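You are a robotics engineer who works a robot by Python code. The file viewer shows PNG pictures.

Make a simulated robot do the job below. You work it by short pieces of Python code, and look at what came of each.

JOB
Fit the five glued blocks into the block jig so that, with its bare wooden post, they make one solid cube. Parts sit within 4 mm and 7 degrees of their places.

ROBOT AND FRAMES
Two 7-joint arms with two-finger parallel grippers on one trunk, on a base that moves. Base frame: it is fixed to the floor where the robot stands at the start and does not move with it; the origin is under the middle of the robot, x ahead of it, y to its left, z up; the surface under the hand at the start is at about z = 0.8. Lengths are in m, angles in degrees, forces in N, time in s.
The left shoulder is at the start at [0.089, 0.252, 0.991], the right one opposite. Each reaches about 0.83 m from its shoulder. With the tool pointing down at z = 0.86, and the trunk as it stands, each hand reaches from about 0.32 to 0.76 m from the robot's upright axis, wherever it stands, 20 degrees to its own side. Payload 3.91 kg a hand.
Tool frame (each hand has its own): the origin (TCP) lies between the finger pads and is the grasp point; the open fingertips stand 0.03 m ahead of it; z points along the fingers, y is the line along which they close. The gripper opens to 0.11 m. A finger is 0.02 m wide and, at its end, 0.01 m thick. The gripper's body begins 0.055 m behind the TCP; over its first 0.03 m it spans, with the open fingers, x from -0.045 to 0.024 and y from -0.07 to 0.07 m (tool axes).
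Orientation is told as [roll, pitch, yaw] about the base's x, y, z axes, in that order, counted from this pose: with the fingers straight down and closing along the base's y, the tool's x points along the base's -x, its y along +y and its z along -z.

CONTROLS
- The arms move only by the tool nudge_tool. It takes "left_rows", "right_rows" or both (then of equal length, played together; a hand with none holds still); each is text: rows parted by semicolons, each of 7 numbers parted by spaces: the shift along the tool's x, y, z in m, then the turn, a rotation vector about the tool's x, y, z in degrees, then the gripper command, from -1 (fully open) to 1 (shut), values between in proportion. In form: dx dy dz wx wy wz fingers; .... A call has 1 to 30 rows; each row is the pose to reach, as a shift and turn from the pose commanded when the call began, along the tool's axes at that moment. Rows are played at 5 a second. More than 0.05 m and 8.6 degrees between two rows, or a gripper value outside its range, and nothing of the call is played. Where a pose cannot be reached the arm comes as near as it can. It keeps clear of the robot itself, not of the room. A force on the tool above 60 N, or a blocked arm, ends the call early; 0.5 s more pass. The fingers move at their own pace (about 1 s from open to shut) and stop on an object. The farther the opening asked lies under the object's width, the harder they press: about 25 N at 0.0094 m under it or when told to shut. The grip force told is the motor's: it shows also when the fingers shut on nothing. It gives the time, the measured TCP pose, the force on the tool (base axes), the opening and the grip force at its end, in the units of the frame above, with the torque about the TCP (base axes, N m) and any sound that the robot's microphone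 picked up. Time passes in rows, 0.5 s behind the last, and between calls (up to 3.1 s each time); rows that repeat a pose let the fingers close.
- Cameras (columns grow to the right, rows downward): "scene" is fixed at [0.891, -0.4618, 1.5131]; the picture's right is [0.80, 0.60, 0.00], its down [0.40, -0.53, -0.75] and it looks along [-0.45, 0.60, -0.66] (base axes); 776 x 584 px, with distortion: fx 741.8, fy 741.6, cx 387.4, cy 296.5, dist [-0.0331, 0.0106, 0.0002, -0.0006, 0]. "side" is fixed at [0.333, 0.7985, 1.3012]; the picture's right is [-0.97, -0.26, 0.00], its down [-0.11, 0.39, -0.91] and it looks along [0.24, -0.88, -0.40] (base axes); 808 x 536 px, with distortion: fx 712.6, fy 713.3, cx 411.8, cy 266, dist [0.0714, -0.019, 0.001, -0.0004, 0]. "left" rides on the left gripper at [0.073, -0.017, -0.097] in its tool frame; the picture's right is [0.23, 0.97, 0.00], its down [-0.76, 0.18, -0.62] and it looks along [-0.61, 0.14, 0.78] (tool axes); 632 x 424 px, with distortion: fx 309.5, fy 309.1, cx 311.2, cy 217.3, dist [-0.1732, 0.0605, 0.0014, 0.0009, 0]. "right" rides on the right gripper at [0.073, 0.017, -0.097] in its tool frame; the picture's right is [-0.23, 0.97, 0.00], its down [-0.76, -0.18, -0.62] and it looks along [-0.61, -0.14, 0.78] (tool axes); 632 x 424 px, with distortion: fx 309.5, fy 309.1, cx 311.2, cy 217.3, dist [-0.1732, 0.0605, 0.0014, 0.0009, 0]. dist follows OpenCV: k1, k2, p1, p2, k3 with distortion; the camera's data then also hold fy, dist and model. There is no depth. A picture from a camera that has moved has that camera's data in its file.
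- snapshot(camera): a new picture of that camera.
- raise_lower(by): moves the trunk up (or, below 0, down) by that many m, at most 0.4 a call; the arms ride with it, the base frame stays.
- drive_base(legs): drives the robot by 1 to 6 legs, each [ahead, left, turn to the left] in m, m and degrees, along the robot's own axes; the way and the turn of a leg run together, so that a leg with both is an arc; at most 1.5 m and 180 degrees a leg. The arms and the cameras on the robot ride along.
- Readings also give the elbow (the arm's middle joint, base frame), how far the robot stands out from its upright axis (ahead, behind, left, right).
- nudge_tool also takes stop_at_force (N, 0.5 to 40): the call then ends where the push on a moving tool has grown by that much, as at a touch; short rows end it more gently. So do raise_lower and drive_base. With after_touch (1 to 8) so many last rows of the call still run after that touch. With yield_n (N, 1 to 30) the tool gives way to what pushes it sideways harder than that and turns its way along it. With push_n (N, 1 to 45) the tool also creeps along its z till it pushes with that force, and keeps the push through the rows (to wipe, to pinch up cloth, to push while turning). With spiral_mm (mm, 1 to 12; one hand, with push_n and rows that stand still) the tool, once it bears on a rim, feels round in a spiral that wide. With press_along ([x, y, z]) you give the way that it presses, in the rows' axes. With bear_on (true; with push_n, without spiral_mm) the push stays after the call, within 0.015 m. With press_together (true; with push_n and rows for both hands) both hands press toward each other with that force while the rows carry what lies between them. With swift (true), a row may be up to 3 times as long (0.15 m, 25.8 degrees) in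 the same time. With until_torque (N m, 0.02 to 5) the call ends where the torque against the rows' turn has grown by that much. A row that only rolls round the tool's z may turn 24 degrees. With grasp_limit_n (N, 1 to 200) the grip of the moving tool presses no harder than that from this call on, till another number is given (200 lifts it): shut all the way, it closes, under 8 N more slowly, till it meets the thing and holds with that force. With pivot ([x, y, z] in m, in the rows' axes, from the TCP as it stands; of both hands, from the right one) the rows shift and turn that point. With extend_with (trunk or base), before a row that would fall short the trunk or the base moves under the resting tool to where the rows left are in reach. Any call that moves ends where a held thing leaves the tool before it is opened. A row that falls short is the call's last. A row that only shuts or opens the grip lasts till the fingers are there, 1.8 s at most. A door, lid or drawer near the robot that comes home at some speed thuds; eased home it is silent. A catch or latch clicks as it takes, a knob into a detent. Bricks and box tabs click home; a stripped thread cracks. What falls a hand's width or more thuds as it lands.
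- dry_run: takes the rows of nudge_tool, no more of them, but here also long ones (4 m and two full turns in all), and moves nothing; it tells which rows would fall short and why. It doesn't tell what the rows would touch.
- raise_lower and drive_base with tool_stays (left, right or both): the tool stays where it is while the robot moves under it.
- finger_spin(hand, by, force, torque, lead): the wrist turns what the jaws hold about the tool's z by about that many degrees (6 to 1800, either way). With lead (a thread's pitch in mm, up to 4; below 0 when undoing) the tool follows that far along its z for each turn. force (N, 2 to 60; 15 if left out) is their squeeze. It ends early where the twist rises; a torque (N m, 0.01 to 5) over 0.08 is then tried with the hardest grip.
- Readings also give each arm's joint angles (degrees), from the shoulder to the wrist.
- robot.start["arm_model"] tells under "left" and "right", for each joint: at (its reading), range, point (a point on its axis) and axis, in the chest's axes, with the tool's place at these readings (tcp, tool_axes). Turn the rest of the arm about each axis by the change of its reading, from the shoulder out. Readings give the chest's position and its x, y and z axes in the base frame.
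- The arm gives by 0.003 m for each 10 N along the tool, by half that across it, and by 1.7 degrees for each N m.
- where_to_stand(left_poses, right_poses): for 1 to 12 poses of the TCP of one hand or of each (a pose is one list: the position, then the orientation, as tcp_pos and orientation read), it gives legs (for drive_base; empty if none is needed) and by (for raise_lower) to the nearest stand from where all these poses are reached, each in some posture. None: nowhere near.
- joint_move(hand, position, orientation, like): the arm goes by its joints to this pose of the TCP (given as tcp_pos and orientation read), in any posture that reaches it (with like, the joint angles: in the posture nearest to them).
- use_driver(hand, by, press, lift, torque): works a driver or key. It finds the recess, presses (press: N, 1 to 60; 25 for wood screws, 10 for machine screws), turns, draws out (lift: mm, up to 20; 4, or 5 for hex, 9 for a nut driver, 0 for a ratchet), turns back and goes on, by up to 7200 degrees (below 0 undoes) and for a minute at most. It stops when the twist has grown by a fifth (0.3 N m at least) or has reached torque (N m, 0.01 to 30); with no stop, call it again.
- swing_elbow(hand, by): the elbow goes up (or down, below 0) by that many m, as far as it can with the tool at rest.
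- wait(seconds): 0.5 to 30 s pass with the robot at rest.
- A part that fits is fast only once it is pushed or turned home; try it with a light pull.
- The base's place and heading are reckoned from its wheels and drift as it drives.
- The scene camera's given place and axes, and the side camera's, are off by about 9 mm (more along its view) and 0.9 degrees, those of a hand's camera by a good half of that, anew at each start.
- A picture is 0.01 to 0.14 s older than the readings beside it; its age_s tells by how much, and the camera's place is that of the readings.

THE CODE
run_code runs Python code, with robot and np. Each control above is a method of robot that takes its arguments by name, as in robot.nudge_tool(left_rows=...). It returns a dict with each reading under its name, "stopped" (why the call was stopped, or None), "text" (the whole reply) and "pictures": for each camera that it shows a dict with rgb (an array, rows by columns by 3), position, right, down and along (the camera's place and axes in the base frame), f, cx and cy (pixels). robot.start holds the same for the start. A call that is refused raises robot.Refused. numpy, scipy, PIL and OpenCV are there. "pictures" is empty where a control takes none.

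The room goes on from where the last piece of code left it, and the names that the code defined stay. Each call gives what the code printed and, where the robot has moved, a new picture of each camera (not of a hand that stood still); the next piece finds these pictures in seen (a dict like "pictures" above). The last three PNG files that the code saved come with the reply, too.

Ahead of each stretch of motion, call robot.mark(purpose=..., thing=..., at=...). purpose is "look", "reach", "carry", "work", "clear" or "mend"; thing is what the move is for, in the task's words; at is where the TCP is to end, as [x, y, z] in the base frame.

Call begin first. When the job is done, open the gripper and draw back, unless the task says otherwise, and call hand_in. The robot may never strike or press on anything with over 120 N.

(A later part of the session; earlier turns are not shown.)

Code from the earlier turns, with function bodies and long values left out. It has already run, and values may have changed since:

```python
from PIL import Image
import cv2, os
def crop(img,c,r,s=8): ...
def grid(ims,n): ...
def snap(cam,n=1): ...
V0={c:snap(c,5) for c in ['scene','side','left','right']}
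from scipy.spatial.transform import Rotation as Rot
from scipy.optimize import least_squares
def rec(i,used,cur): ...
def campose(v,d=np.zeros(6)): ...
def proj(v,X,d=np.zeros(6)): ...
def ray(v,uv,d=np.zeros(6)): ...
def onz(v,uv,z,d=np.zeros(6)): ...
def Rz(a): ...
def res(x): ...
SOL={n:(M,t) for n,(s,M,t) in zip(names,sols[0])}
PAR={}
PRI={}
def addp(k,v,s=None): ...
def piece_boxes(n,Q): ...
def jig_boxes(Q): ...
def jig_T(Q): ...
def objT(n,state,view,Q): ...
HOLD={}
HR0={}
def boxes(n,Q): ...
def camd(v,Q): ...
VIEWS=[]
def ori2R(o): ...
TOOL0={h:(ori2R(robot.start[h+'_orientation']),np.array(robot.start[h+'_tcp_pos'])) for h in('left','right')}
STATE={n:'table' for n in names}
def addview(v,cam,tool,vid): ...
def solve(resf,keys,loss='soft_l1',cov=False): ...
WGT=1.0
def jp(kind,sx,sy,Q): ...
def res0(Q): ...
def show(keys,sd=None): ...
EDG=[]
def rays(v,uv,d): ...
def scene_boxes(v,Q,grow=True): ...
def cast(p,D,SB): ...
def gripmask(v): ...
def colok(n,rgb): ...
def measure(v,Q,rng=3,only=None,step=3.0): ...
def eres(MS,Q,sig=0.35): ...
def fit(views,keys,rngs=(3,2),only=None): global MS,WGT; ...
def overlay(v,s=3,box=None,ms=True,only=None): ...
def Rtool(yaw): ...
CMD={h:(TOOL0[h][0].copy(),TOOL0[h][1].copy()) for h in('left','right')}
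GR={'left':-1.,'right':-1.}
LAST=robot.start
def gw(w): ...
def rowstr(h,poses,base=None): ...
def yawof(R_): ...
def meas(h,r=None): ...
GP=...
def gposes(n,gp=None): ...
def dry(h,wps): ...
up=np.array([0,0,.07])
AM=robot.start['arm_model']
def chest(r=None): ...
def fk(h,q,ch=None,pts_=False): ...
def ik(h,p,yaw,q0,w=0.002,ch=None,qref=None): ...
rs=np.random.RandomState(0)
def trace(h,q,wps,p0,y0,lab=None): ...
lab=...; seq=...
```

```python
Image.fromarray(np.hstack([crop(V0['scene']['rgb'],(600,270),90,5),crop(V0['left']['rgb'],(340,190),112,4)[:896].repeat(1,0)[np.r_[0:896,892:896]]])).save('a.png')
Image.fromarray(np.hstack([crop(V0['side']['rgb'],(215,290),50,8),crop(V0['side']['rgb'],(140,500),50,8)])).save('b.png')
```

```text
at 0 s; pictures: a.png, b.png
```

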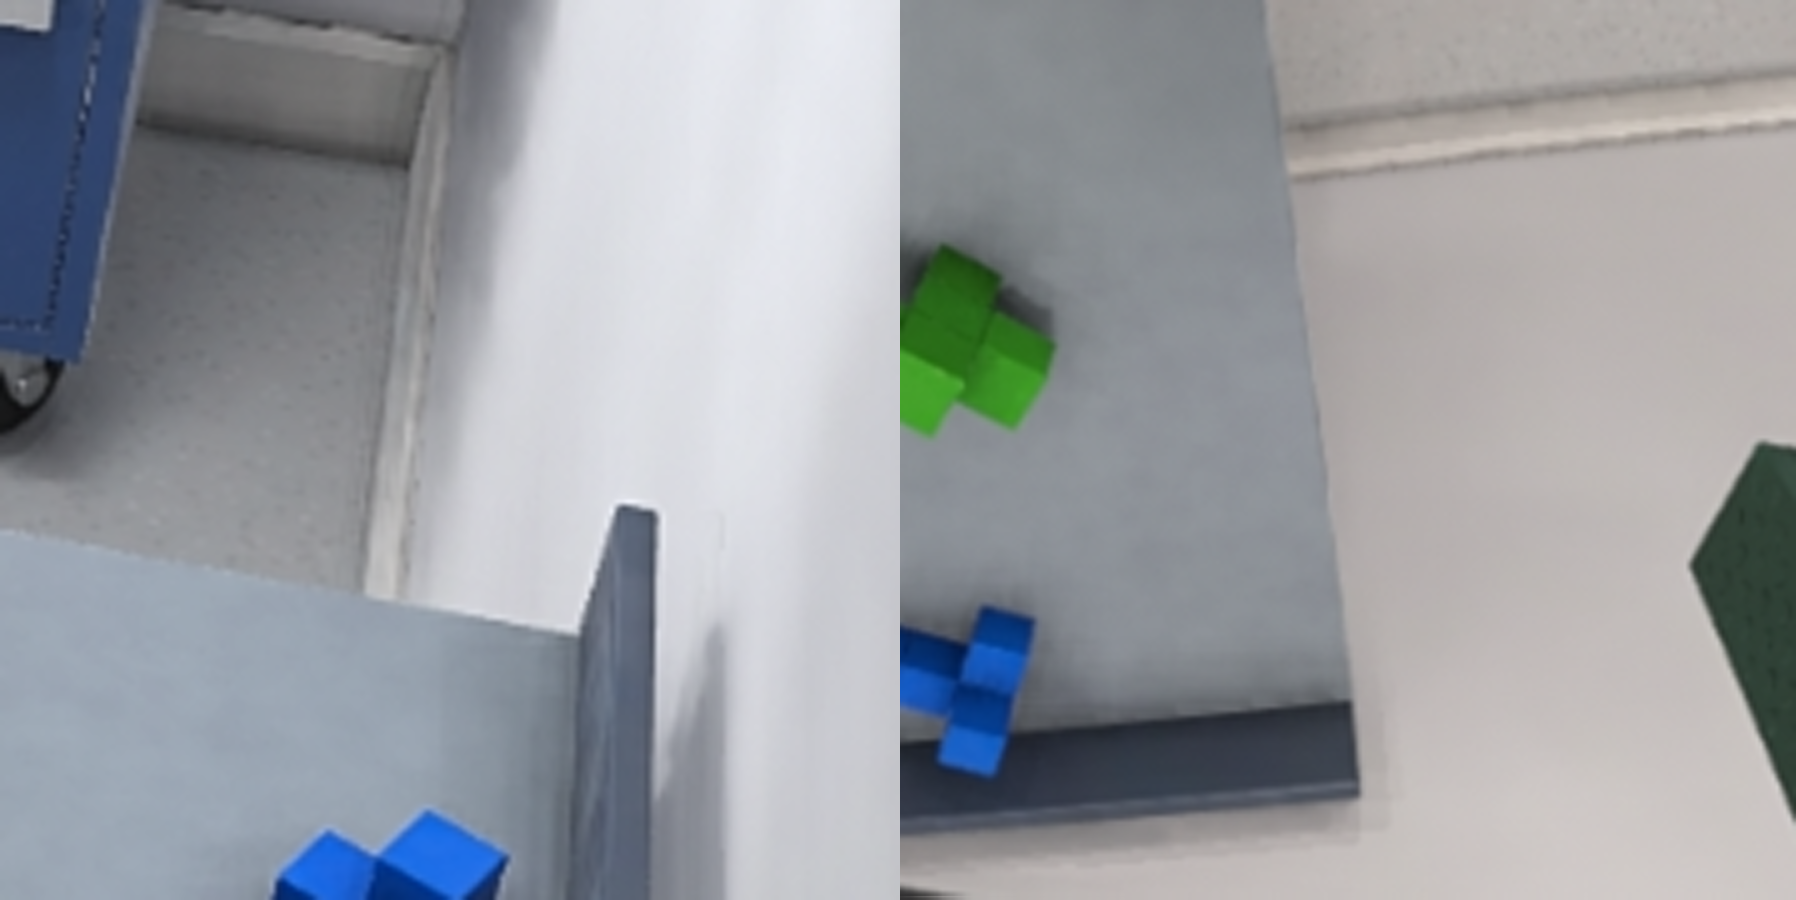

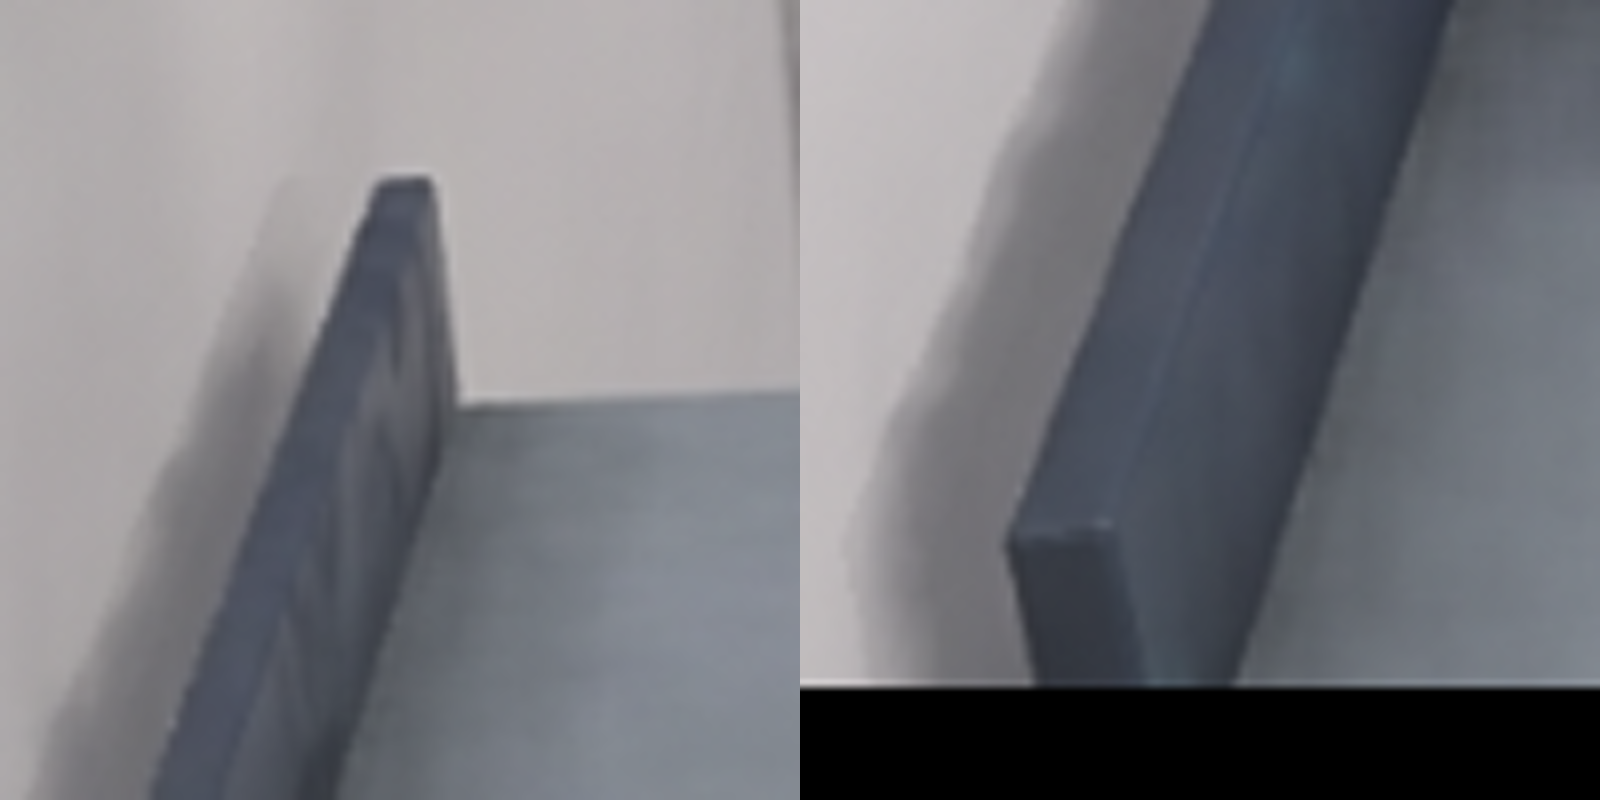

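```python
def c2p(X,c,r,s,o=(0,0)): return (np.array(X)-o+.5)/s-.5+np.array(c)-r
def tri(l):
    A=np.zeros((3,3));b=np.zeros(3)
    for v,uv in l:
        p,d=ray(v,uv,camd(v,PAR)); d=d/np.linalg.norm(d); M=np.eye(3)-np.outer(d,d);A+=M;b+=M@p
    return np.linalg.solve(A,b)
S,D_,Lc=V0['scene'],V0['side'],V0['left']
nrm=np.array([np.cos(PAR['jig'][2]),np.sin(PAR['jig'][2]),0]); bl=np.r_[PAR['blue'][:2],0]
def rep(l,X): print(l,X.round(3),'beyond blue',round((X-bl)@nrm,4))
rep('rail top back',tri([(S,c2p((657,510),(600,270),90,5)),(D_,c2p((1008,535),(140,500),50,8,(800,0))),(Lc,c2p((1360,797),(340,190),112,4,(900,0)))]))
rep('rail foot',tri([(S,c2p((580,635),(600,270),90,5)),(Lc,c2p((1350,702),(340,190),112,4,(900,0)))]))
rep('rail foot far',onz(D_,c2p((458,405),(215,290),50,8),0.802,camd(D_,PAR)))
for X in[(408,165),(363,595)]: rep('skirting foot',onz(S,c2p(X,(600,270),90,5),0,camd(S,PAR)))
for X in[(1290,130),(1795,73)]: rep('skirting foot L',onz(Lc,c2p(X,(340,190),112,4,(900,0)),0,camd(Lc,PAR)))
for z in(0.08,0.1,0.12):
    rep(f'skirt top back S {z}',onz(S,c2p((410,600),(600,270),90,5),z,camd(S,PAR)))
    rep(f'skirt top back L {z}',onz(Lc,c2p((1295,180),(340,190),112,4,(900,0)),z,camd(Lc,PAR)))
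Image.fromarray(np.hstack([crop(D_['rgb'],(505,150),150,3),crop(S['rgb'],(200,130),150,3)])).save('a.png')
```

```text
rail top back [0.71  0.4   0.851] beyond blue 0.0513
rail foot [0.701 0.395 0.802] beyond blue 0.0416
rail foot far [ 0.902 -0.118  0.802] beyond blue 0.0399
skirting foot [0.178 1.765 0.   ] beyond blue 0.0589
skirting foot [0.36 1.31 0.  ] beyond blue 0.0601
skirting foot L [0.72  0.397 0.   ] beyond blue 0.0599
skirting foot L [0.535 0.864 0.   ] beyond blue 0.0592
skirt top back S 0.08 [0.412 1.229 0.08 ] beyond blue 0.0792
skirt top back L 0.08 [0.74  0.405 0.08 ] beyond blue 0.0812
skirt top back S 0.1 [0.419 1.206 0.1  ] beyond blue 0.0768
skirt top back L 0.1 [0.732 0.402 0.1  ] beyond blue 0.0733
skirt top back S 0.12 [0.425 1.182 0.12 ] beyond blue 0.0744
skirt top back L 0.12 [0.725 0.4   0.12 ] beyond blue 0.0654
at 0 s; pictures: a.png
```

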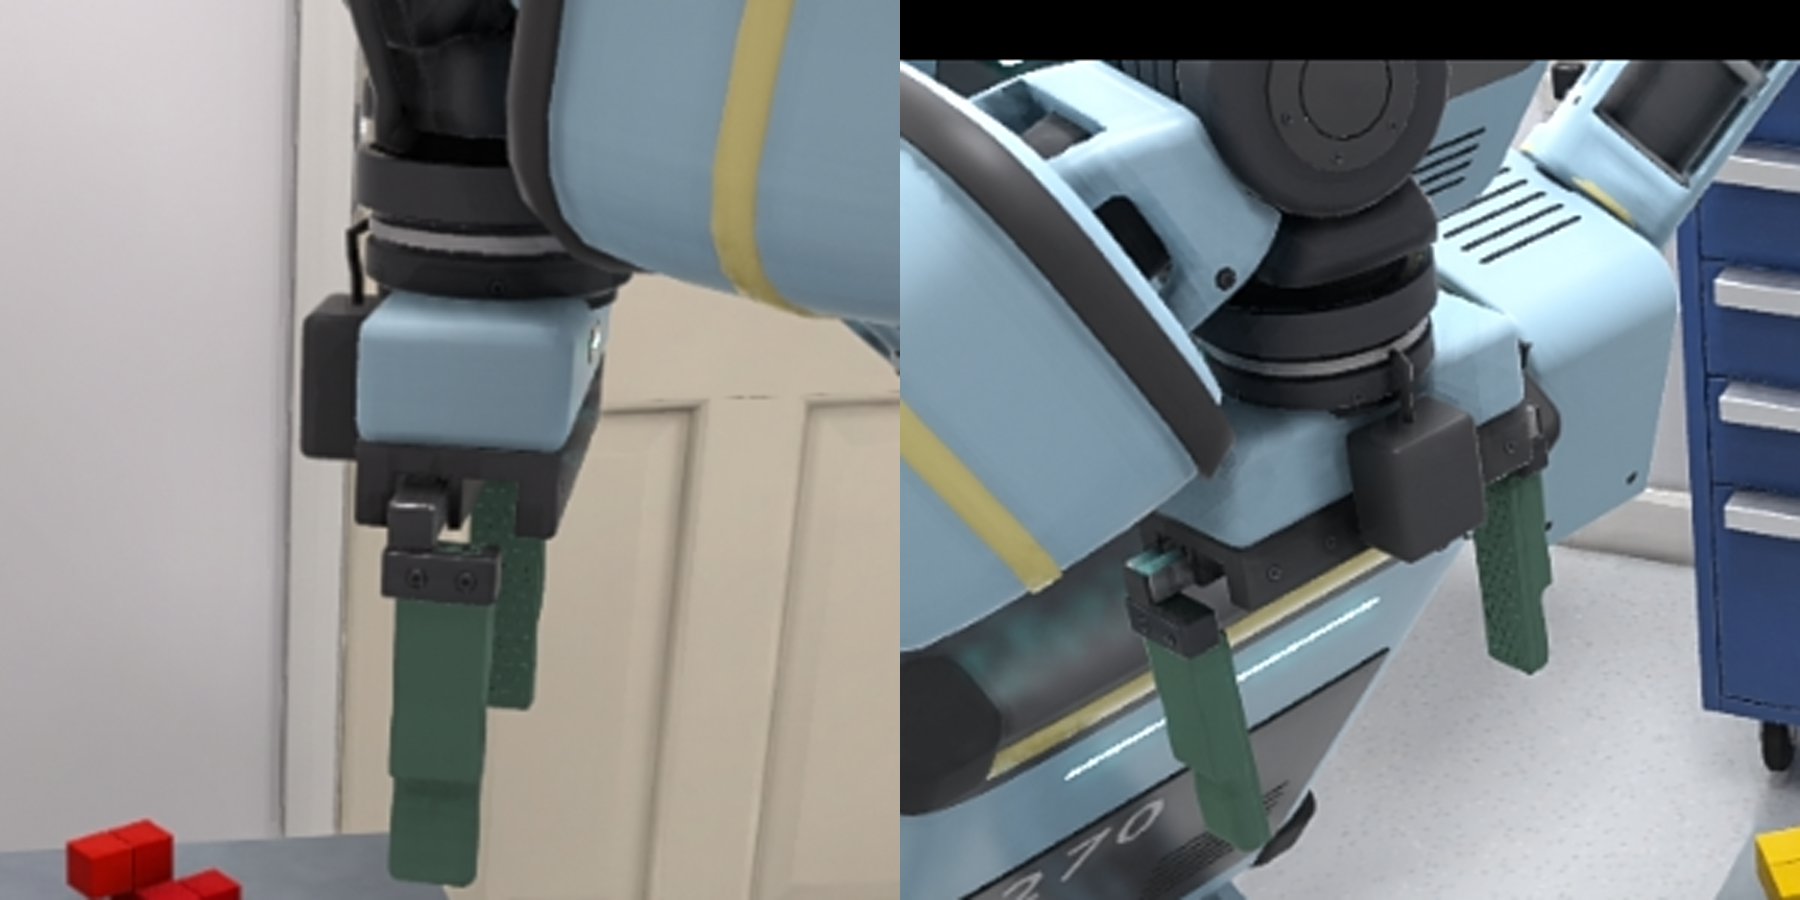

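```python
GP['red']=((.5,0,1),'right',-90); GP['yellow']=((.12,0,1),'left',0); GP['white']=((0,0,1),'left',-90)
def status(r,hs=('left','right')):
    global LAST
    LAST=r
    print('t',r['time'],'stopped',r['stopped'])
    for h in hs: print(h,r[h+'_tcp_pos'],r[h+'_orientation'],'F',r[h+'_force'],'T',r[h+'_ft_torque'],'w',r[h+'_grip_width'],r[h+'_grip_force'],r[h+'_joint angles'])
    ex=[l for l in r['text'].split('\n') if not l.startswith(('left_','right_','time','chest','stands','trunk','robot x'))]
    if ex: print(ex)
a,b=gposes('blue')
tp=np.array([0.62,0.245,1.02]); q,e=ik('left',tp,a[1],np.array([148,31,-92,67,104,-105,32.])); print(q.round(0),e)
robot.mark(purpose='reach',thing='blue block',at=a[0].round(4).tolist())
r=robot.joint_move(hand='left',position=tp.tolist(),orientation=[0,0,round(a[1],2)],like=q.round(1).tolist())
status(r); print(r['chest position'],r['robot x, y, heading'])
CMD['left']=(Rtool(round(a[1],2)),tp.copy())
```

```text
[ 150.   30.  -93.   64.  105. -107.   29.] 5.648920525063647e-05
t 5.8 stopped None
left [0.6205, 0.245, 1.0197] [0.1, 0.1, -7.0] F [-0.8, 1.6, -0.1] T [0.04, -0.01, 0.0] w 0.1101 0.0 [146.9, 29.9, -87.0, 64.1, 100.9, -109.8, 29.5]
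right [0.4199, -0.1016, 1.1274] [0.0, 0.1, -0.1] F [0.3, -0.2, 0.2] T [0.02, 0.0, 0.01] w 0.11 0.0 [158.9, 24.3, -73.7, 92.0, -55.7, 115.5, -99.7]
[0.0732, -0.0007, 1.0029] [-0.0005, -0.0004, -0.0]
at 6 s; pictures: scene, left, side
```

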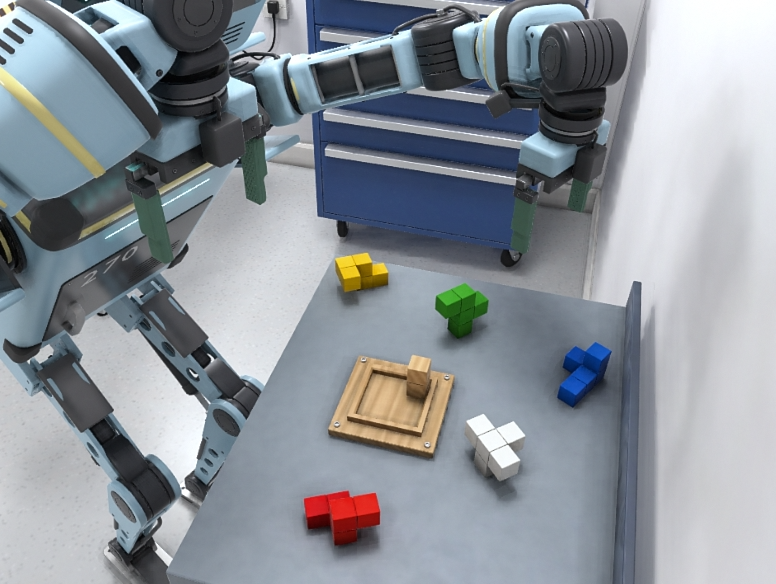

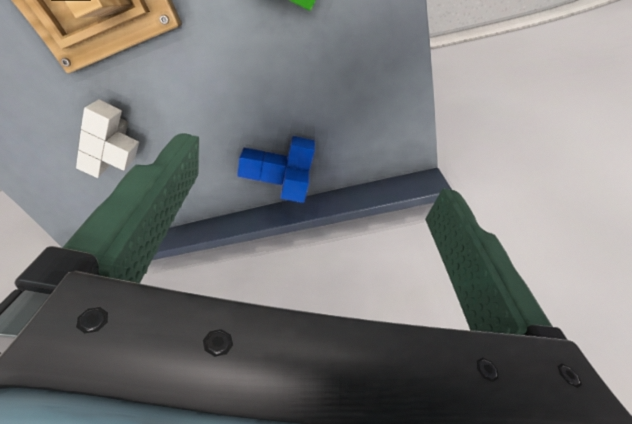

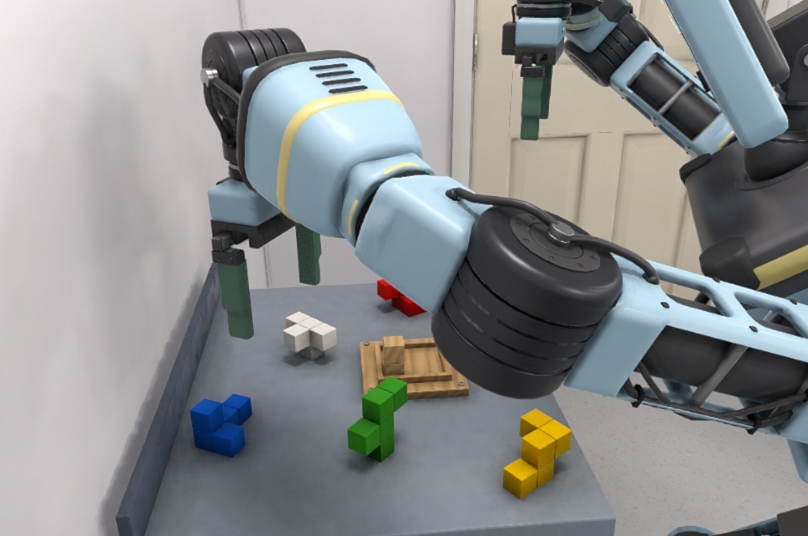

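```python
MOUNT={}
for h in('left','right'):
    Rc,pc=campose(V0[h]); Rt,pt=TOOL0[h]; MOUNT[h]=(Rt.T@Rc,Rt.T@(pc-pt)); print(h,MOUNT[h][1].round(4))
def tool_from(v,h):
    Rc,pc=campose(v); Rt=Rc@MOUNT[h][0].T; return Rt,pc-Rt@MOUNT[h][1]
NV=[0]
def look(cs,n=3):
    out={c:snap(c,n) for c in cs}; tool={h:(tool_from(out[h],h) if h in out else meas(h)) for h in('left','right')}
    NV[0]+=1
    for c in cs: addview(out[c],c,tool,f'{c}{NV[0]}')
    return out
def path(h,pts,yaw,g=None,blend=0.04,v=0.04,w=7.5,yawspan=(0,1),gspan=(0,1),vend=None,R1=None,ramp=2.5):
    R0,p0=CMD[h]; P_=[p0]+[np.array(p,float) for p in pts]; g0=GR[h]; g=g0 if g is None else g
    D=[P_[0]]
    for i in range(1,len(P_)-1):
        a,b,c=P_[i-1:i+2]; la,lc=np.linalg.norm(a-b),np.linalg.norm(c-b); bl=blend[i-1] if hasattr(blend,'__len__') else blend
        ra=min(bl,la*(0.5 if i>1 else 1)); rc=min(bl,lc*(0.5 if i<len(P_)-2 else 1))
        A=b+(a-b)/la*ra; C=b+(c-b)/lc*rc
        D+=list(np.linspace(D[-1],A,40)[1:]); t=np.linspace(0,1,40)[1:,None]; D+=list((1-t)**2*A+2*t*(1-t)*b+t*t*C)
    D+=list(np.linspace(D[-1],P_[-1],40)[1:]); D=np.array(D)
    s=np.r_[0,np.cumsum(np.linalg.norm(np.diff(D,axis=0),axis=1))]+np.arange(len(D))*1e-9; Ls=s[-1]
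    u=np.linspace(0,1,400); X=np.stack([np.interp(u*Ls,s,D[:,k]) for k in range(3)],1)
    def sm(span,lin=0.6):
        x=np.clip((u-span[0])/(span[1]-span[0]),0,1); return x if span==(0,1) else lin*x+(1-lin)*x*x*(3-2*x)
    y0=yawof(R0); fy=sm(yawspan); fg=sm(gspan)
    if R1 is None: R1=Rtool(yaw)
    dy=(yawof(R1)-y0+180)%360-180
    tilt=Rot.from_matrix((Rz(np.radians(dy))@R0).T@R1).as_rotvec()
    cost=np.r_[0,np.cumsum(np.maximum(np.hypot(Ls/399/v*np.ones(399),0),abs(np.diff(fy)*dy)/w))]; C_=cost[-1]
    n=int(np.ceil(C_+min(ramp,C_*0.8+0.5))); ta=min(ramp,n/2); vp=C_/(n-ta)
    def S_(t): return vp*t*t/(2*ta) if t<ta else (C_-vp*(n-t)**2/(2*ta) if t>n-ta else vp*(t-ta/2))
    out=[]
    for i in range(1,n+1):
        uu=np.interp(S_(i),cost,u); f=np.interp(uu,u,fy)
        out.append((Rz(np.radians(dy*f))@R0@Rot.from_rotvec(tilt*f).as_matrix(),np.array([np.interp(uu,u,X[:,k]) for k in range(3)]),g0+(g-g0)*np.interp(uu,u,fg)))
    return out
def play(h,poses,check=True,**kw):
    s=rowstr(h,poses)
    if check:
        t=robot.dry_run(**{h+'_rows':s})['text']
        if 'every row is in reach' not in t: print('NOT PLAYED',t); return None
    r=robot.nudge_tool(**{h+'_rows':s},**kw)
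    CMD[h]=(poses[-1][0],poses[-1][1].copy()); GR[h]=poses[-1][2]
    status(r,[h]); Rm,pm=meas(h)
    print('rows',len(poses),'meas-cmd mm',((pm-CMD[h][1])*1000).round(2),'deg',Rot.from_matrix(Rm@CMD[h][0].T).as_rotvec(degrees=True).round(2))
    return r
v1=look(['left'])['left']
print(tool_from(v1,'left')[1],meas('left')[1])
sd_=fit([v1],['v_left1'],(6,)); 
sd_=fit(VIEWS,list(PAR),(5,3,2)); show(PAR,sd_)
Image.fromarray(overlay(v1,4,(0,0,340,220))).save('a.png')
```

```text
left [ 0.0742 -0.0164 -0.0956]
right [ 0.0739  0.0171 -0.0964]
[0.62156776 0.24524288 1.02199309] [0.6205 0.245  1.0197]
n 211 med abs px 0.266 rms 1.661
n 1803 med abs px 0.157 rms 0.359
dim [24.92, 0.96] +-[0.08, 0.08]
tz [801.19] +-[2.25]
jig [546.16, 35.54, 21.69] +-[1.88, 1.77, 0.14]
jd [64.44, 11.08, 38.39, 45.09, 7.86, 56.0, 2.0] +-[0.18, 0.12, 0.17, 0.21, 0.19, 10.0, 10.0]
yellow [367.38, 197.85, 54.55] +-[1.92, 1.88, 0.23]
green [536.48, 202.96, 70.55] +-[1.95, 1.9, 0.25]
blue [722.06, 234.97, -7.01] +-[2.11, 2.03, 0.21]
white [687.33, 30.42, 64.25] +-[1.99, 1.83, 0.22]
red [609.79, -139.66, 49.45] +-[1.92, 1.77, 0.27]
cam_scene [4.34, 0.68, -5.91, 0.32, 0.57, -0.7] +-[2.37, 2.31, 2.55, 0.07, 0.11, 0.09]
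cam_side [0.39, -1.14, -5.55, -0.06, -0.32, 0.12] +-[2.69, 2.11, 2.92, 0.04, 0.12, 0.06]
cam_left [-3.65, -2.85, 6.71, -0.2, -0.17, -0.28] +-[1.95, 1.81, 2.17, 0.09, 0.11, 0.11]
cam_right [0.15, 1.87, -5.21, -0.33, 0.15, -0.09] +-[1.8, 1.83, 2.17, 0.13, 0.13, 0.12]
v_left0 [0.08, 0.44, -0.14, -0.12, -0.01, -0.02] +-[0.28, 0.28, 0.29, 0.05, 0.05, 0.05]
v_right0 [0.0, 0.02, -0.03, -0.01, 0.01, -0.0] +-[0.3, 0.3, 0.3, 0.06, 0.06, 0.06]
v_left1 [-0.12, -0.48, 0.18, 0.11, 0.0, 0.01] +-[0.28, 0.28, 0.29, 0.05, 0.05, 0.05]
at 6 s; pictures: a.png
```

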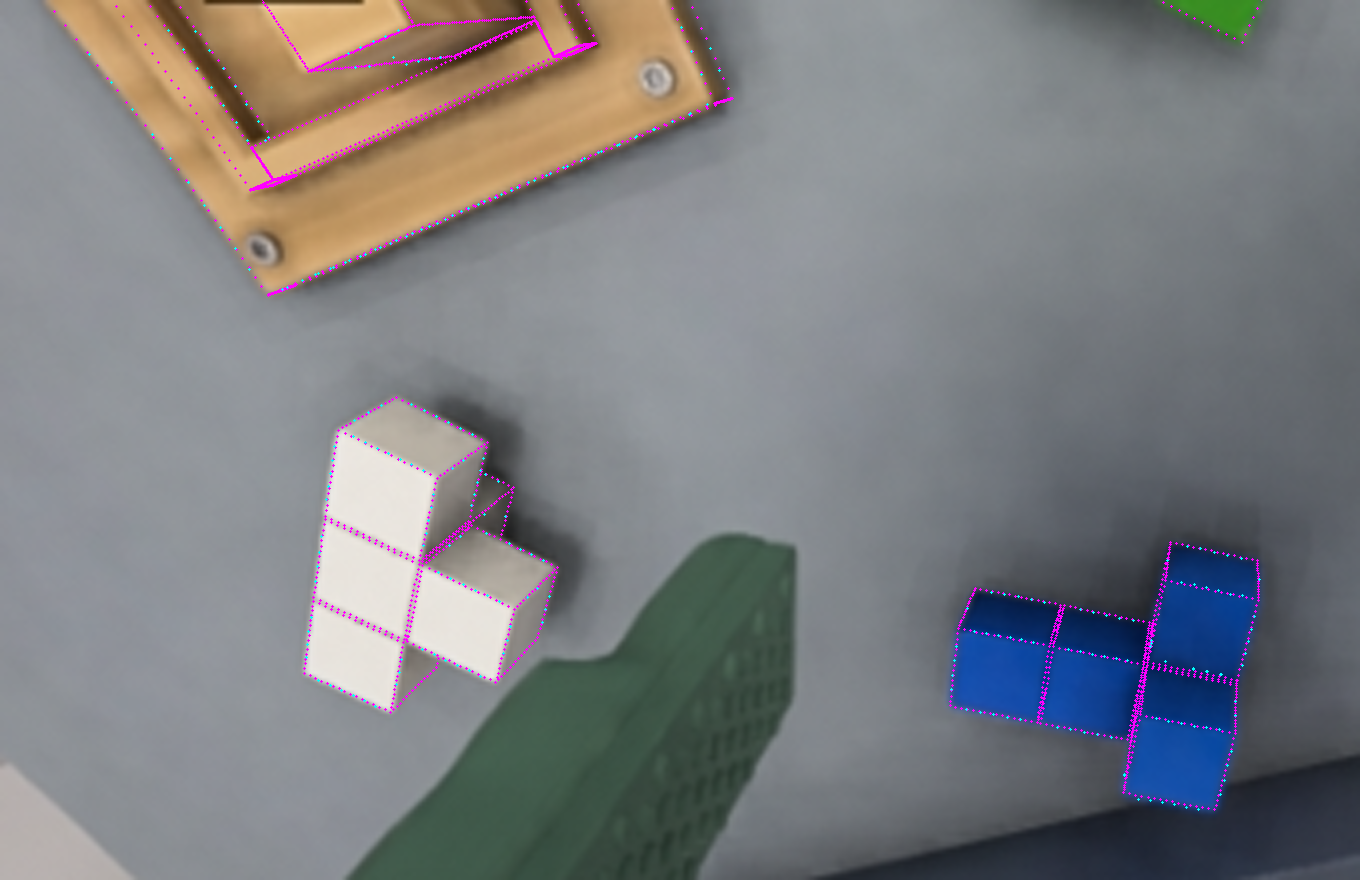

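```python
print(v1['read'])
print(seen['left']['position'],v1['position'],seen['left']['along'],v1['along'])
for v,(Rt,pt) in [(V0['left'],TOOL0['left']),(v1,meas('left'))]:
    Rc,pc=campose(v); print((Rt.T@(pc-pt)).round(4),(Rt.T@Rc).round(4).tolist())
v=snap('right'); Rt,pt=meas('right'); Rc,pc=campose(v); print(v['position'],V0['right']['position'],(Rt.T@(pc-pt)).round(4))
print(fk('left',LAST['left_joint angles'])[1].round(4),fk('right',LAST['right_joint angles'])[1].round(4))
```

```text
{'stopped': None, 'text': 'taken', 'taken': ''}
[0.5464 0.2376 1.1179] [0.5464 0.2376 1.1179] [ 0.618   0.0683 -0.7832] [ 0.618   0.0683 -0.7832]
[ 0.0742 -0.0164 -0.0956] [[0.2267, -0.7598, -0.6093], [0.974, 0.1783, 0.14], [0.0023, -0.6252, 0.7805]]
[ 0.0728 -0.0162 -0.0981] [[0.2264, -0.7622, -0.6065], [0.974, 0.1765, 0.1417], [-0.0009, -0.6228, 0.7824]]
[ 0.3463 -0.0844  1.224 ] [ 0.3461 -0.0843  1.2239] [ 0.0738  0.0171 -0.0965]
[0.6204 0.244  1.0186] [ 0.4204 -0.1015  1.1266]
at 6 s; pictures: none, as the robot has not moved
```

```python
Fm=np.diag([1,-1,1.]);Fc=np.diag([-1,1,1.])
Rs=[MOUNT['left'][0],meas('left')[0].T@campose(v1)[0],Fm@MOUNT['right'][0]@Fc]
Rm_=Rot.from_matrix(np.array(Rs)).mean().as_matrix(); print(Rm_.round(4))
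MOUNT={'left':(Rm_,np.array([0.0733,-0.0168,-0.0968])),'right':(Fm@Rm_@Fc,np.array([0.0733,0.0168,-0.0968]))}
def mountview(h):
    v={k:V0[h][k] for k in('f','fy','cx','cy','dist')}; Rm,pm=MOUNT[h]
    v.update(position=pm,right=Rm[:,0],down=Rm[:,1],along=Rm[:,2]); return v
MV={h:mountview(h) for h in('left','right')}
def fingerov(v,h,w,box,s=8):
    x0,y0,x1,y1=box; im=cv2.resize(np.ascontiguousarray(v['rgb'][y0:y1,x0:x1]),None,fx=s,fy=s,interpolation=cv2.INTER_CUBIC)
    im=(255*(im/255.)**0.7).astype(np.uint8)
    for sy in(-1,1):
        B=np.array([[-.01,sy*w/2,-0.02],[.01,sy*(w/2+.01),.03]]); t=np.linspace(0,1,25)[:,None]
        X=np.concatenate([B[0]+(a0+(a1-a0)*t)*(B[1]-B[0]) for a0,a1 in EDG])
        for u in (proj(MV[h],X,PAR['cam_'+h])-[x0,y0]+.5)*s-.5: cv2.circle(im,(int(round(u[0])),int(round(u[1]))),1,(255,0,255),-1)
    return im
Image.fromarray(np.vstack([np.hstack([fingerov(v1,'left',.11,(110,120,220,230)),fingerov(v1,'left',.11,(410,170,520,280))]),np.hstack([fingerov(V0['right'],'right',.11,(125,165,235,275)),fingerov(V0['right'],'right',.11,(415,120,525,230))])])).save('a.png')
```

```text
[[ 2.270e-01 -7.608e-01 -6.079e-01]
 [ 9.739e-01  1.779e-01  1.410e-01]
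 [ 9.000e-04 -6.241e-01  7.814e-01]]
at 6 s; pictures: a.png
```

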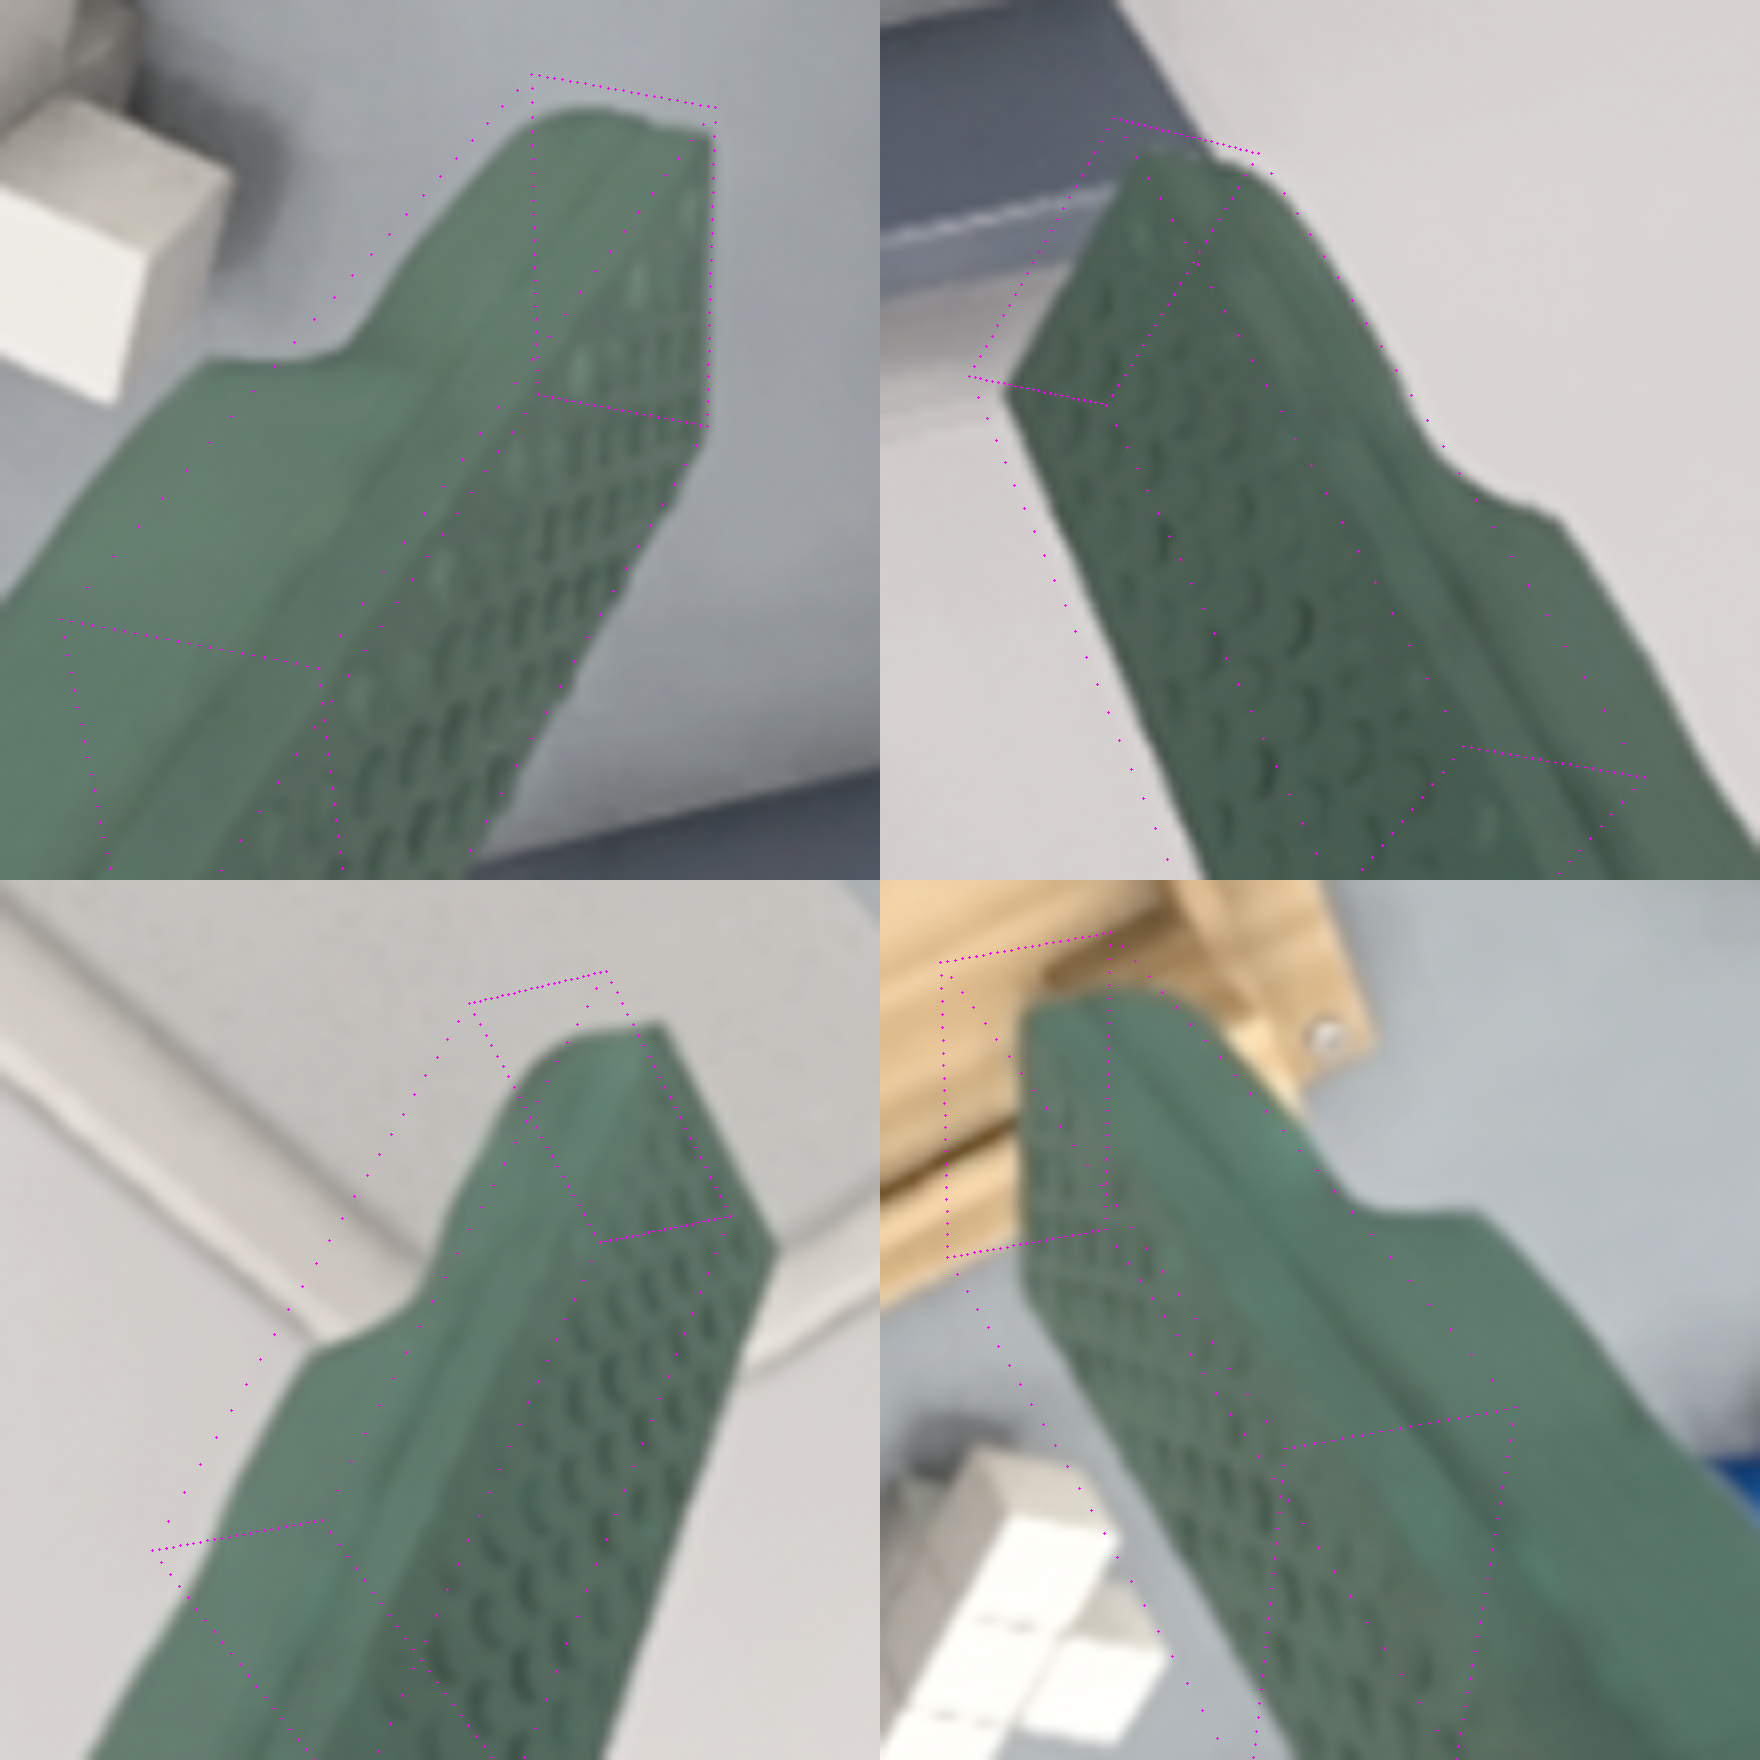

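```python
FO={'left':[((1,-1),(np.array([712,132])+.5)/8-.5+[110,120]),((-1,-1),(np.array([706,428])+.5)/8-.5+[110,120]),((1,1),(np.array([1135-880,152])+.5)/8-.5+[410,170]),((-1,1),(np.array([1003-880,393])+.5)/8-.5+[410,170])],
'right':[((1,-1),(np.array([663,1021-880])+.5)/8-.5+[125,165]),((-1,-1),(np.array([779,1250-880])+.5)/8-.5+[125,165]),((1,1),(np.array([1020-880,1015-880])+.5)/8-.5+[415,120]),((-1,1),(np.array([1022-880,1285-880])+.5)/8-.5+[415,120])]}
addp('fing',[0.0095,0.055,0.03,0],[0.001,0.0003,0.0007,0.001])
def fres(Q):
    a,b,c,_=Q['fing']
    return np.concatenate([(proj(MV[h],np.array([[s[0]*a,s[1]*b,c] for s,_ in l]),Q['cam_'+h])-np.array([u for _,u in l])).ravel()/0.3 for h,l in FO.items()])
VS=[0.0007]*3+[np.radians(0.12)]*3
for k in PAR:
    if k.startswith('v_'): PRI[k]=(np.zeros(6),np.array(VS))
def addview(v,cam,tool,vid):
    v['cam']=cam; v['id']=vid; v['state']=dict(STATE); v['tool']=tool
    v['img']=cv2.GaussianBlur(v.get('rgbf',v['rgb']).astype(np.float32),(0,0),0.6)
    if cam in('left','right'): addp('v_'+vid,np.zeros(6),VS)
    VIEWS.append(v); return v
def truetool(v,Q):
    h=v['cam']; Rc,pc=campose(v,camd(v,Q)); Rm,pm=campose(MV[h],Q['cam_'+h]); Rt=Rc@Rm.T; return Rt,pc-Rt@pm
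def objT(n,state,view,Q):
    if n=='jig': return jig_T(Q)
    if state=='table': return Rz(Q[n][2]),np.array([Q[n][0],Q[n][1],Q['tz'][0]])
    q=Q[n+'_'+state]
    if state.startswith('hand'):
        Rt,pt=truetool(view['grp'][HOLD[n]],Q)
        return Rt@HR0[n]@Rot.from_rotvec(q[3:]).as_matrix(), pt+Rt@q[:3]
    Rj,pj=jig_T(Q); M,t=SOL[n]; p=Q['dim'][0]
    return Rj@Rot.from_rotvec(q[3:]).as_matrix()@M, pj+Rj@((np.array(t)-[1,1,0])*p+q[:3])
def look(cs,n=3):
    out={c:snap(c,n) for c in cs}; tool={h:meas(h) for h in('left','right')}
    NV[0]+=1
    for c in cs: addview(out[c],c,tool,f'{c}{NV[0]}'); out[c]['grp']=out; out[c]['cmd']=dict(CMD)
    return out
def fit(views,keys,rngs=(3,2),only=None,keep=()):
    global MS,WGT
    WGT=0.6
    for rng in rngs:
        MS=sum([measure(v,PAR,rng,only) for v in views],[])
        sd=solve(lambda Q:np.r_[eres(MS+list(keep),Q),fres(Q)],keys,'cauchy')
    r=eres(MS,PAR,1); print('n',len(r),'med abs px',np.median(abs(r)).round(3),'rms',np.sqrt(np.mean(r*r)).round(3))
    return sd
sd_=fit(VIEWS,list(PAR),(3,2)); show(PAR,sd_); print((fres(PAR)*.3).round(2))
for v in VIEWS:
    if v['cam'] in MV:
        Rt,pt=truetool(v,PAR); R2,p2=v['tool'][v['cam']] if v is not v1 else meas('left'); print(v['id'],((pt-p2)*1000).round(2),Rot.from_matrix(Rt@R2.T).as_rotvec(degrees=True).round(2))
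a,b=gposes('blue'); print(a)
pre=a[0]+[0,0,0.042]
robot.mark(purpose='reach',thing='blue block',at=a[0].round(4).tolist())
r=play('left',path('left',[pre+[-0.004,0,0.045],pre],a[1],gw(0.046),blend=0.045,v=0.035))
```

```text
n 1768 med abs px 0.149 rms 0.361
dim [24.87, 0.97] +-[0.1, 0.08]
tz [799.44] +-[1.62]
jig [544.95, 34.83, 21.59] +-[0.88, 0.89, 0.14]
jd [64.29, 11.12, 38.27, 45.12, 7.99, 56.0, 2.0] +-[0.22, 0.12, 0.19, 0.22, 0.19, 10.0, 10.0]
yellow [366.77, 197.17, 54.46] +-[0.73, 0.65, 0.23]
green [535.6, 201.96, 70.48] +-[0.8, 0.63, 0.24]
blue [720.77, 233.56, -7.14] +-[1.24, 0.78, 0.2]
white [685.8, 29.58, 64.18] +-[1.19, 1.0, 0.22]
red [608.17, -140.02, 49.34] +-[1.16, 1.41, 0.26]
cam_scene [2.43, 2.08, -2.61, 0.32, 0.62, -0.63] +-[2.03, 1.71, 3.01, 0.07, 0.1, 0.08]
cam_side [0.36, 0.64, -2.62, -0.06, -0.23, 0.15] +-[1.6, 1.19, 2.13, 0.04, 0.11, 0.06]
cam_left [-4.27, -3.88, 8.39, -0.04, -0.24, -0.17] +-[0.37, 0.54, 0.9, 0.12, 0.13, 0.11]
cam_right [-0.66, -0.56, -3.52, -0.27, 0.1, -0.03] +-[1.5, 0.6, 1.36, 0.15, 0.15, 0.11]
v_left0 [0.2, 0.57, -0.37, -0.16, -0.01, 0.0] +-[0.59, 0.58, 0.59, 0.1, 0.09, 0.09]
v_right0 [0.2, 0.18, -0.06, -0.06, 0.03, 0.01] +-[0.68, 0.62, 0.67, 0.11, 0.11, 0.1]
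v_left1 [-0.4, -0.8, 0.37, 0.15, -0.03, -0.01] +-[0.59, 0.58, 0.61, 0.1, 0.1, 0.09]
fing [9.22, 55.12, 29.68, 0.0] +-[0.16, 0.28, 0.66, 1.0]
[ 0.07  1.29 -0.02  1.41  0.06 -0.03 -0.47 -0.13 -6.33  0.2  -6.24 -0.14
 -6.1  -0.35 -5.79  0.08]
left0 [-0.33  0.59 -0.27] [-0.03 -0.25 -0.02]
right0 [-0.32  0.47 -0.17] [ 0.04 -0.08 -0.03]
left1 [-0.19  0.13  0.2 ] [ 0.05  0.25 -0.05]
(array([0.72076714, 0.23356374, 0.85821053]), np.float64(-7.138823858772554))
t 8.1 stopped None
left [0.7212, 0.2342, 0.9024] [-0.2, 0.0, -7.0] F [0.1, -0.4, -0.2] T [0.0, 0.0, -0.02] w 0.0463 0.1 [134.9, 8.7, -88.6, 21.2, 90.8, -98.9, 5.6]
["left joints allow a turn about the tool's z of: [170.0, -160.0]"]
rows 8 meas-cmd mm [0.43 0.64 2.19] deg [-0.2   0.02  0.14]
at 8 s; pictures: scene, left, side
```

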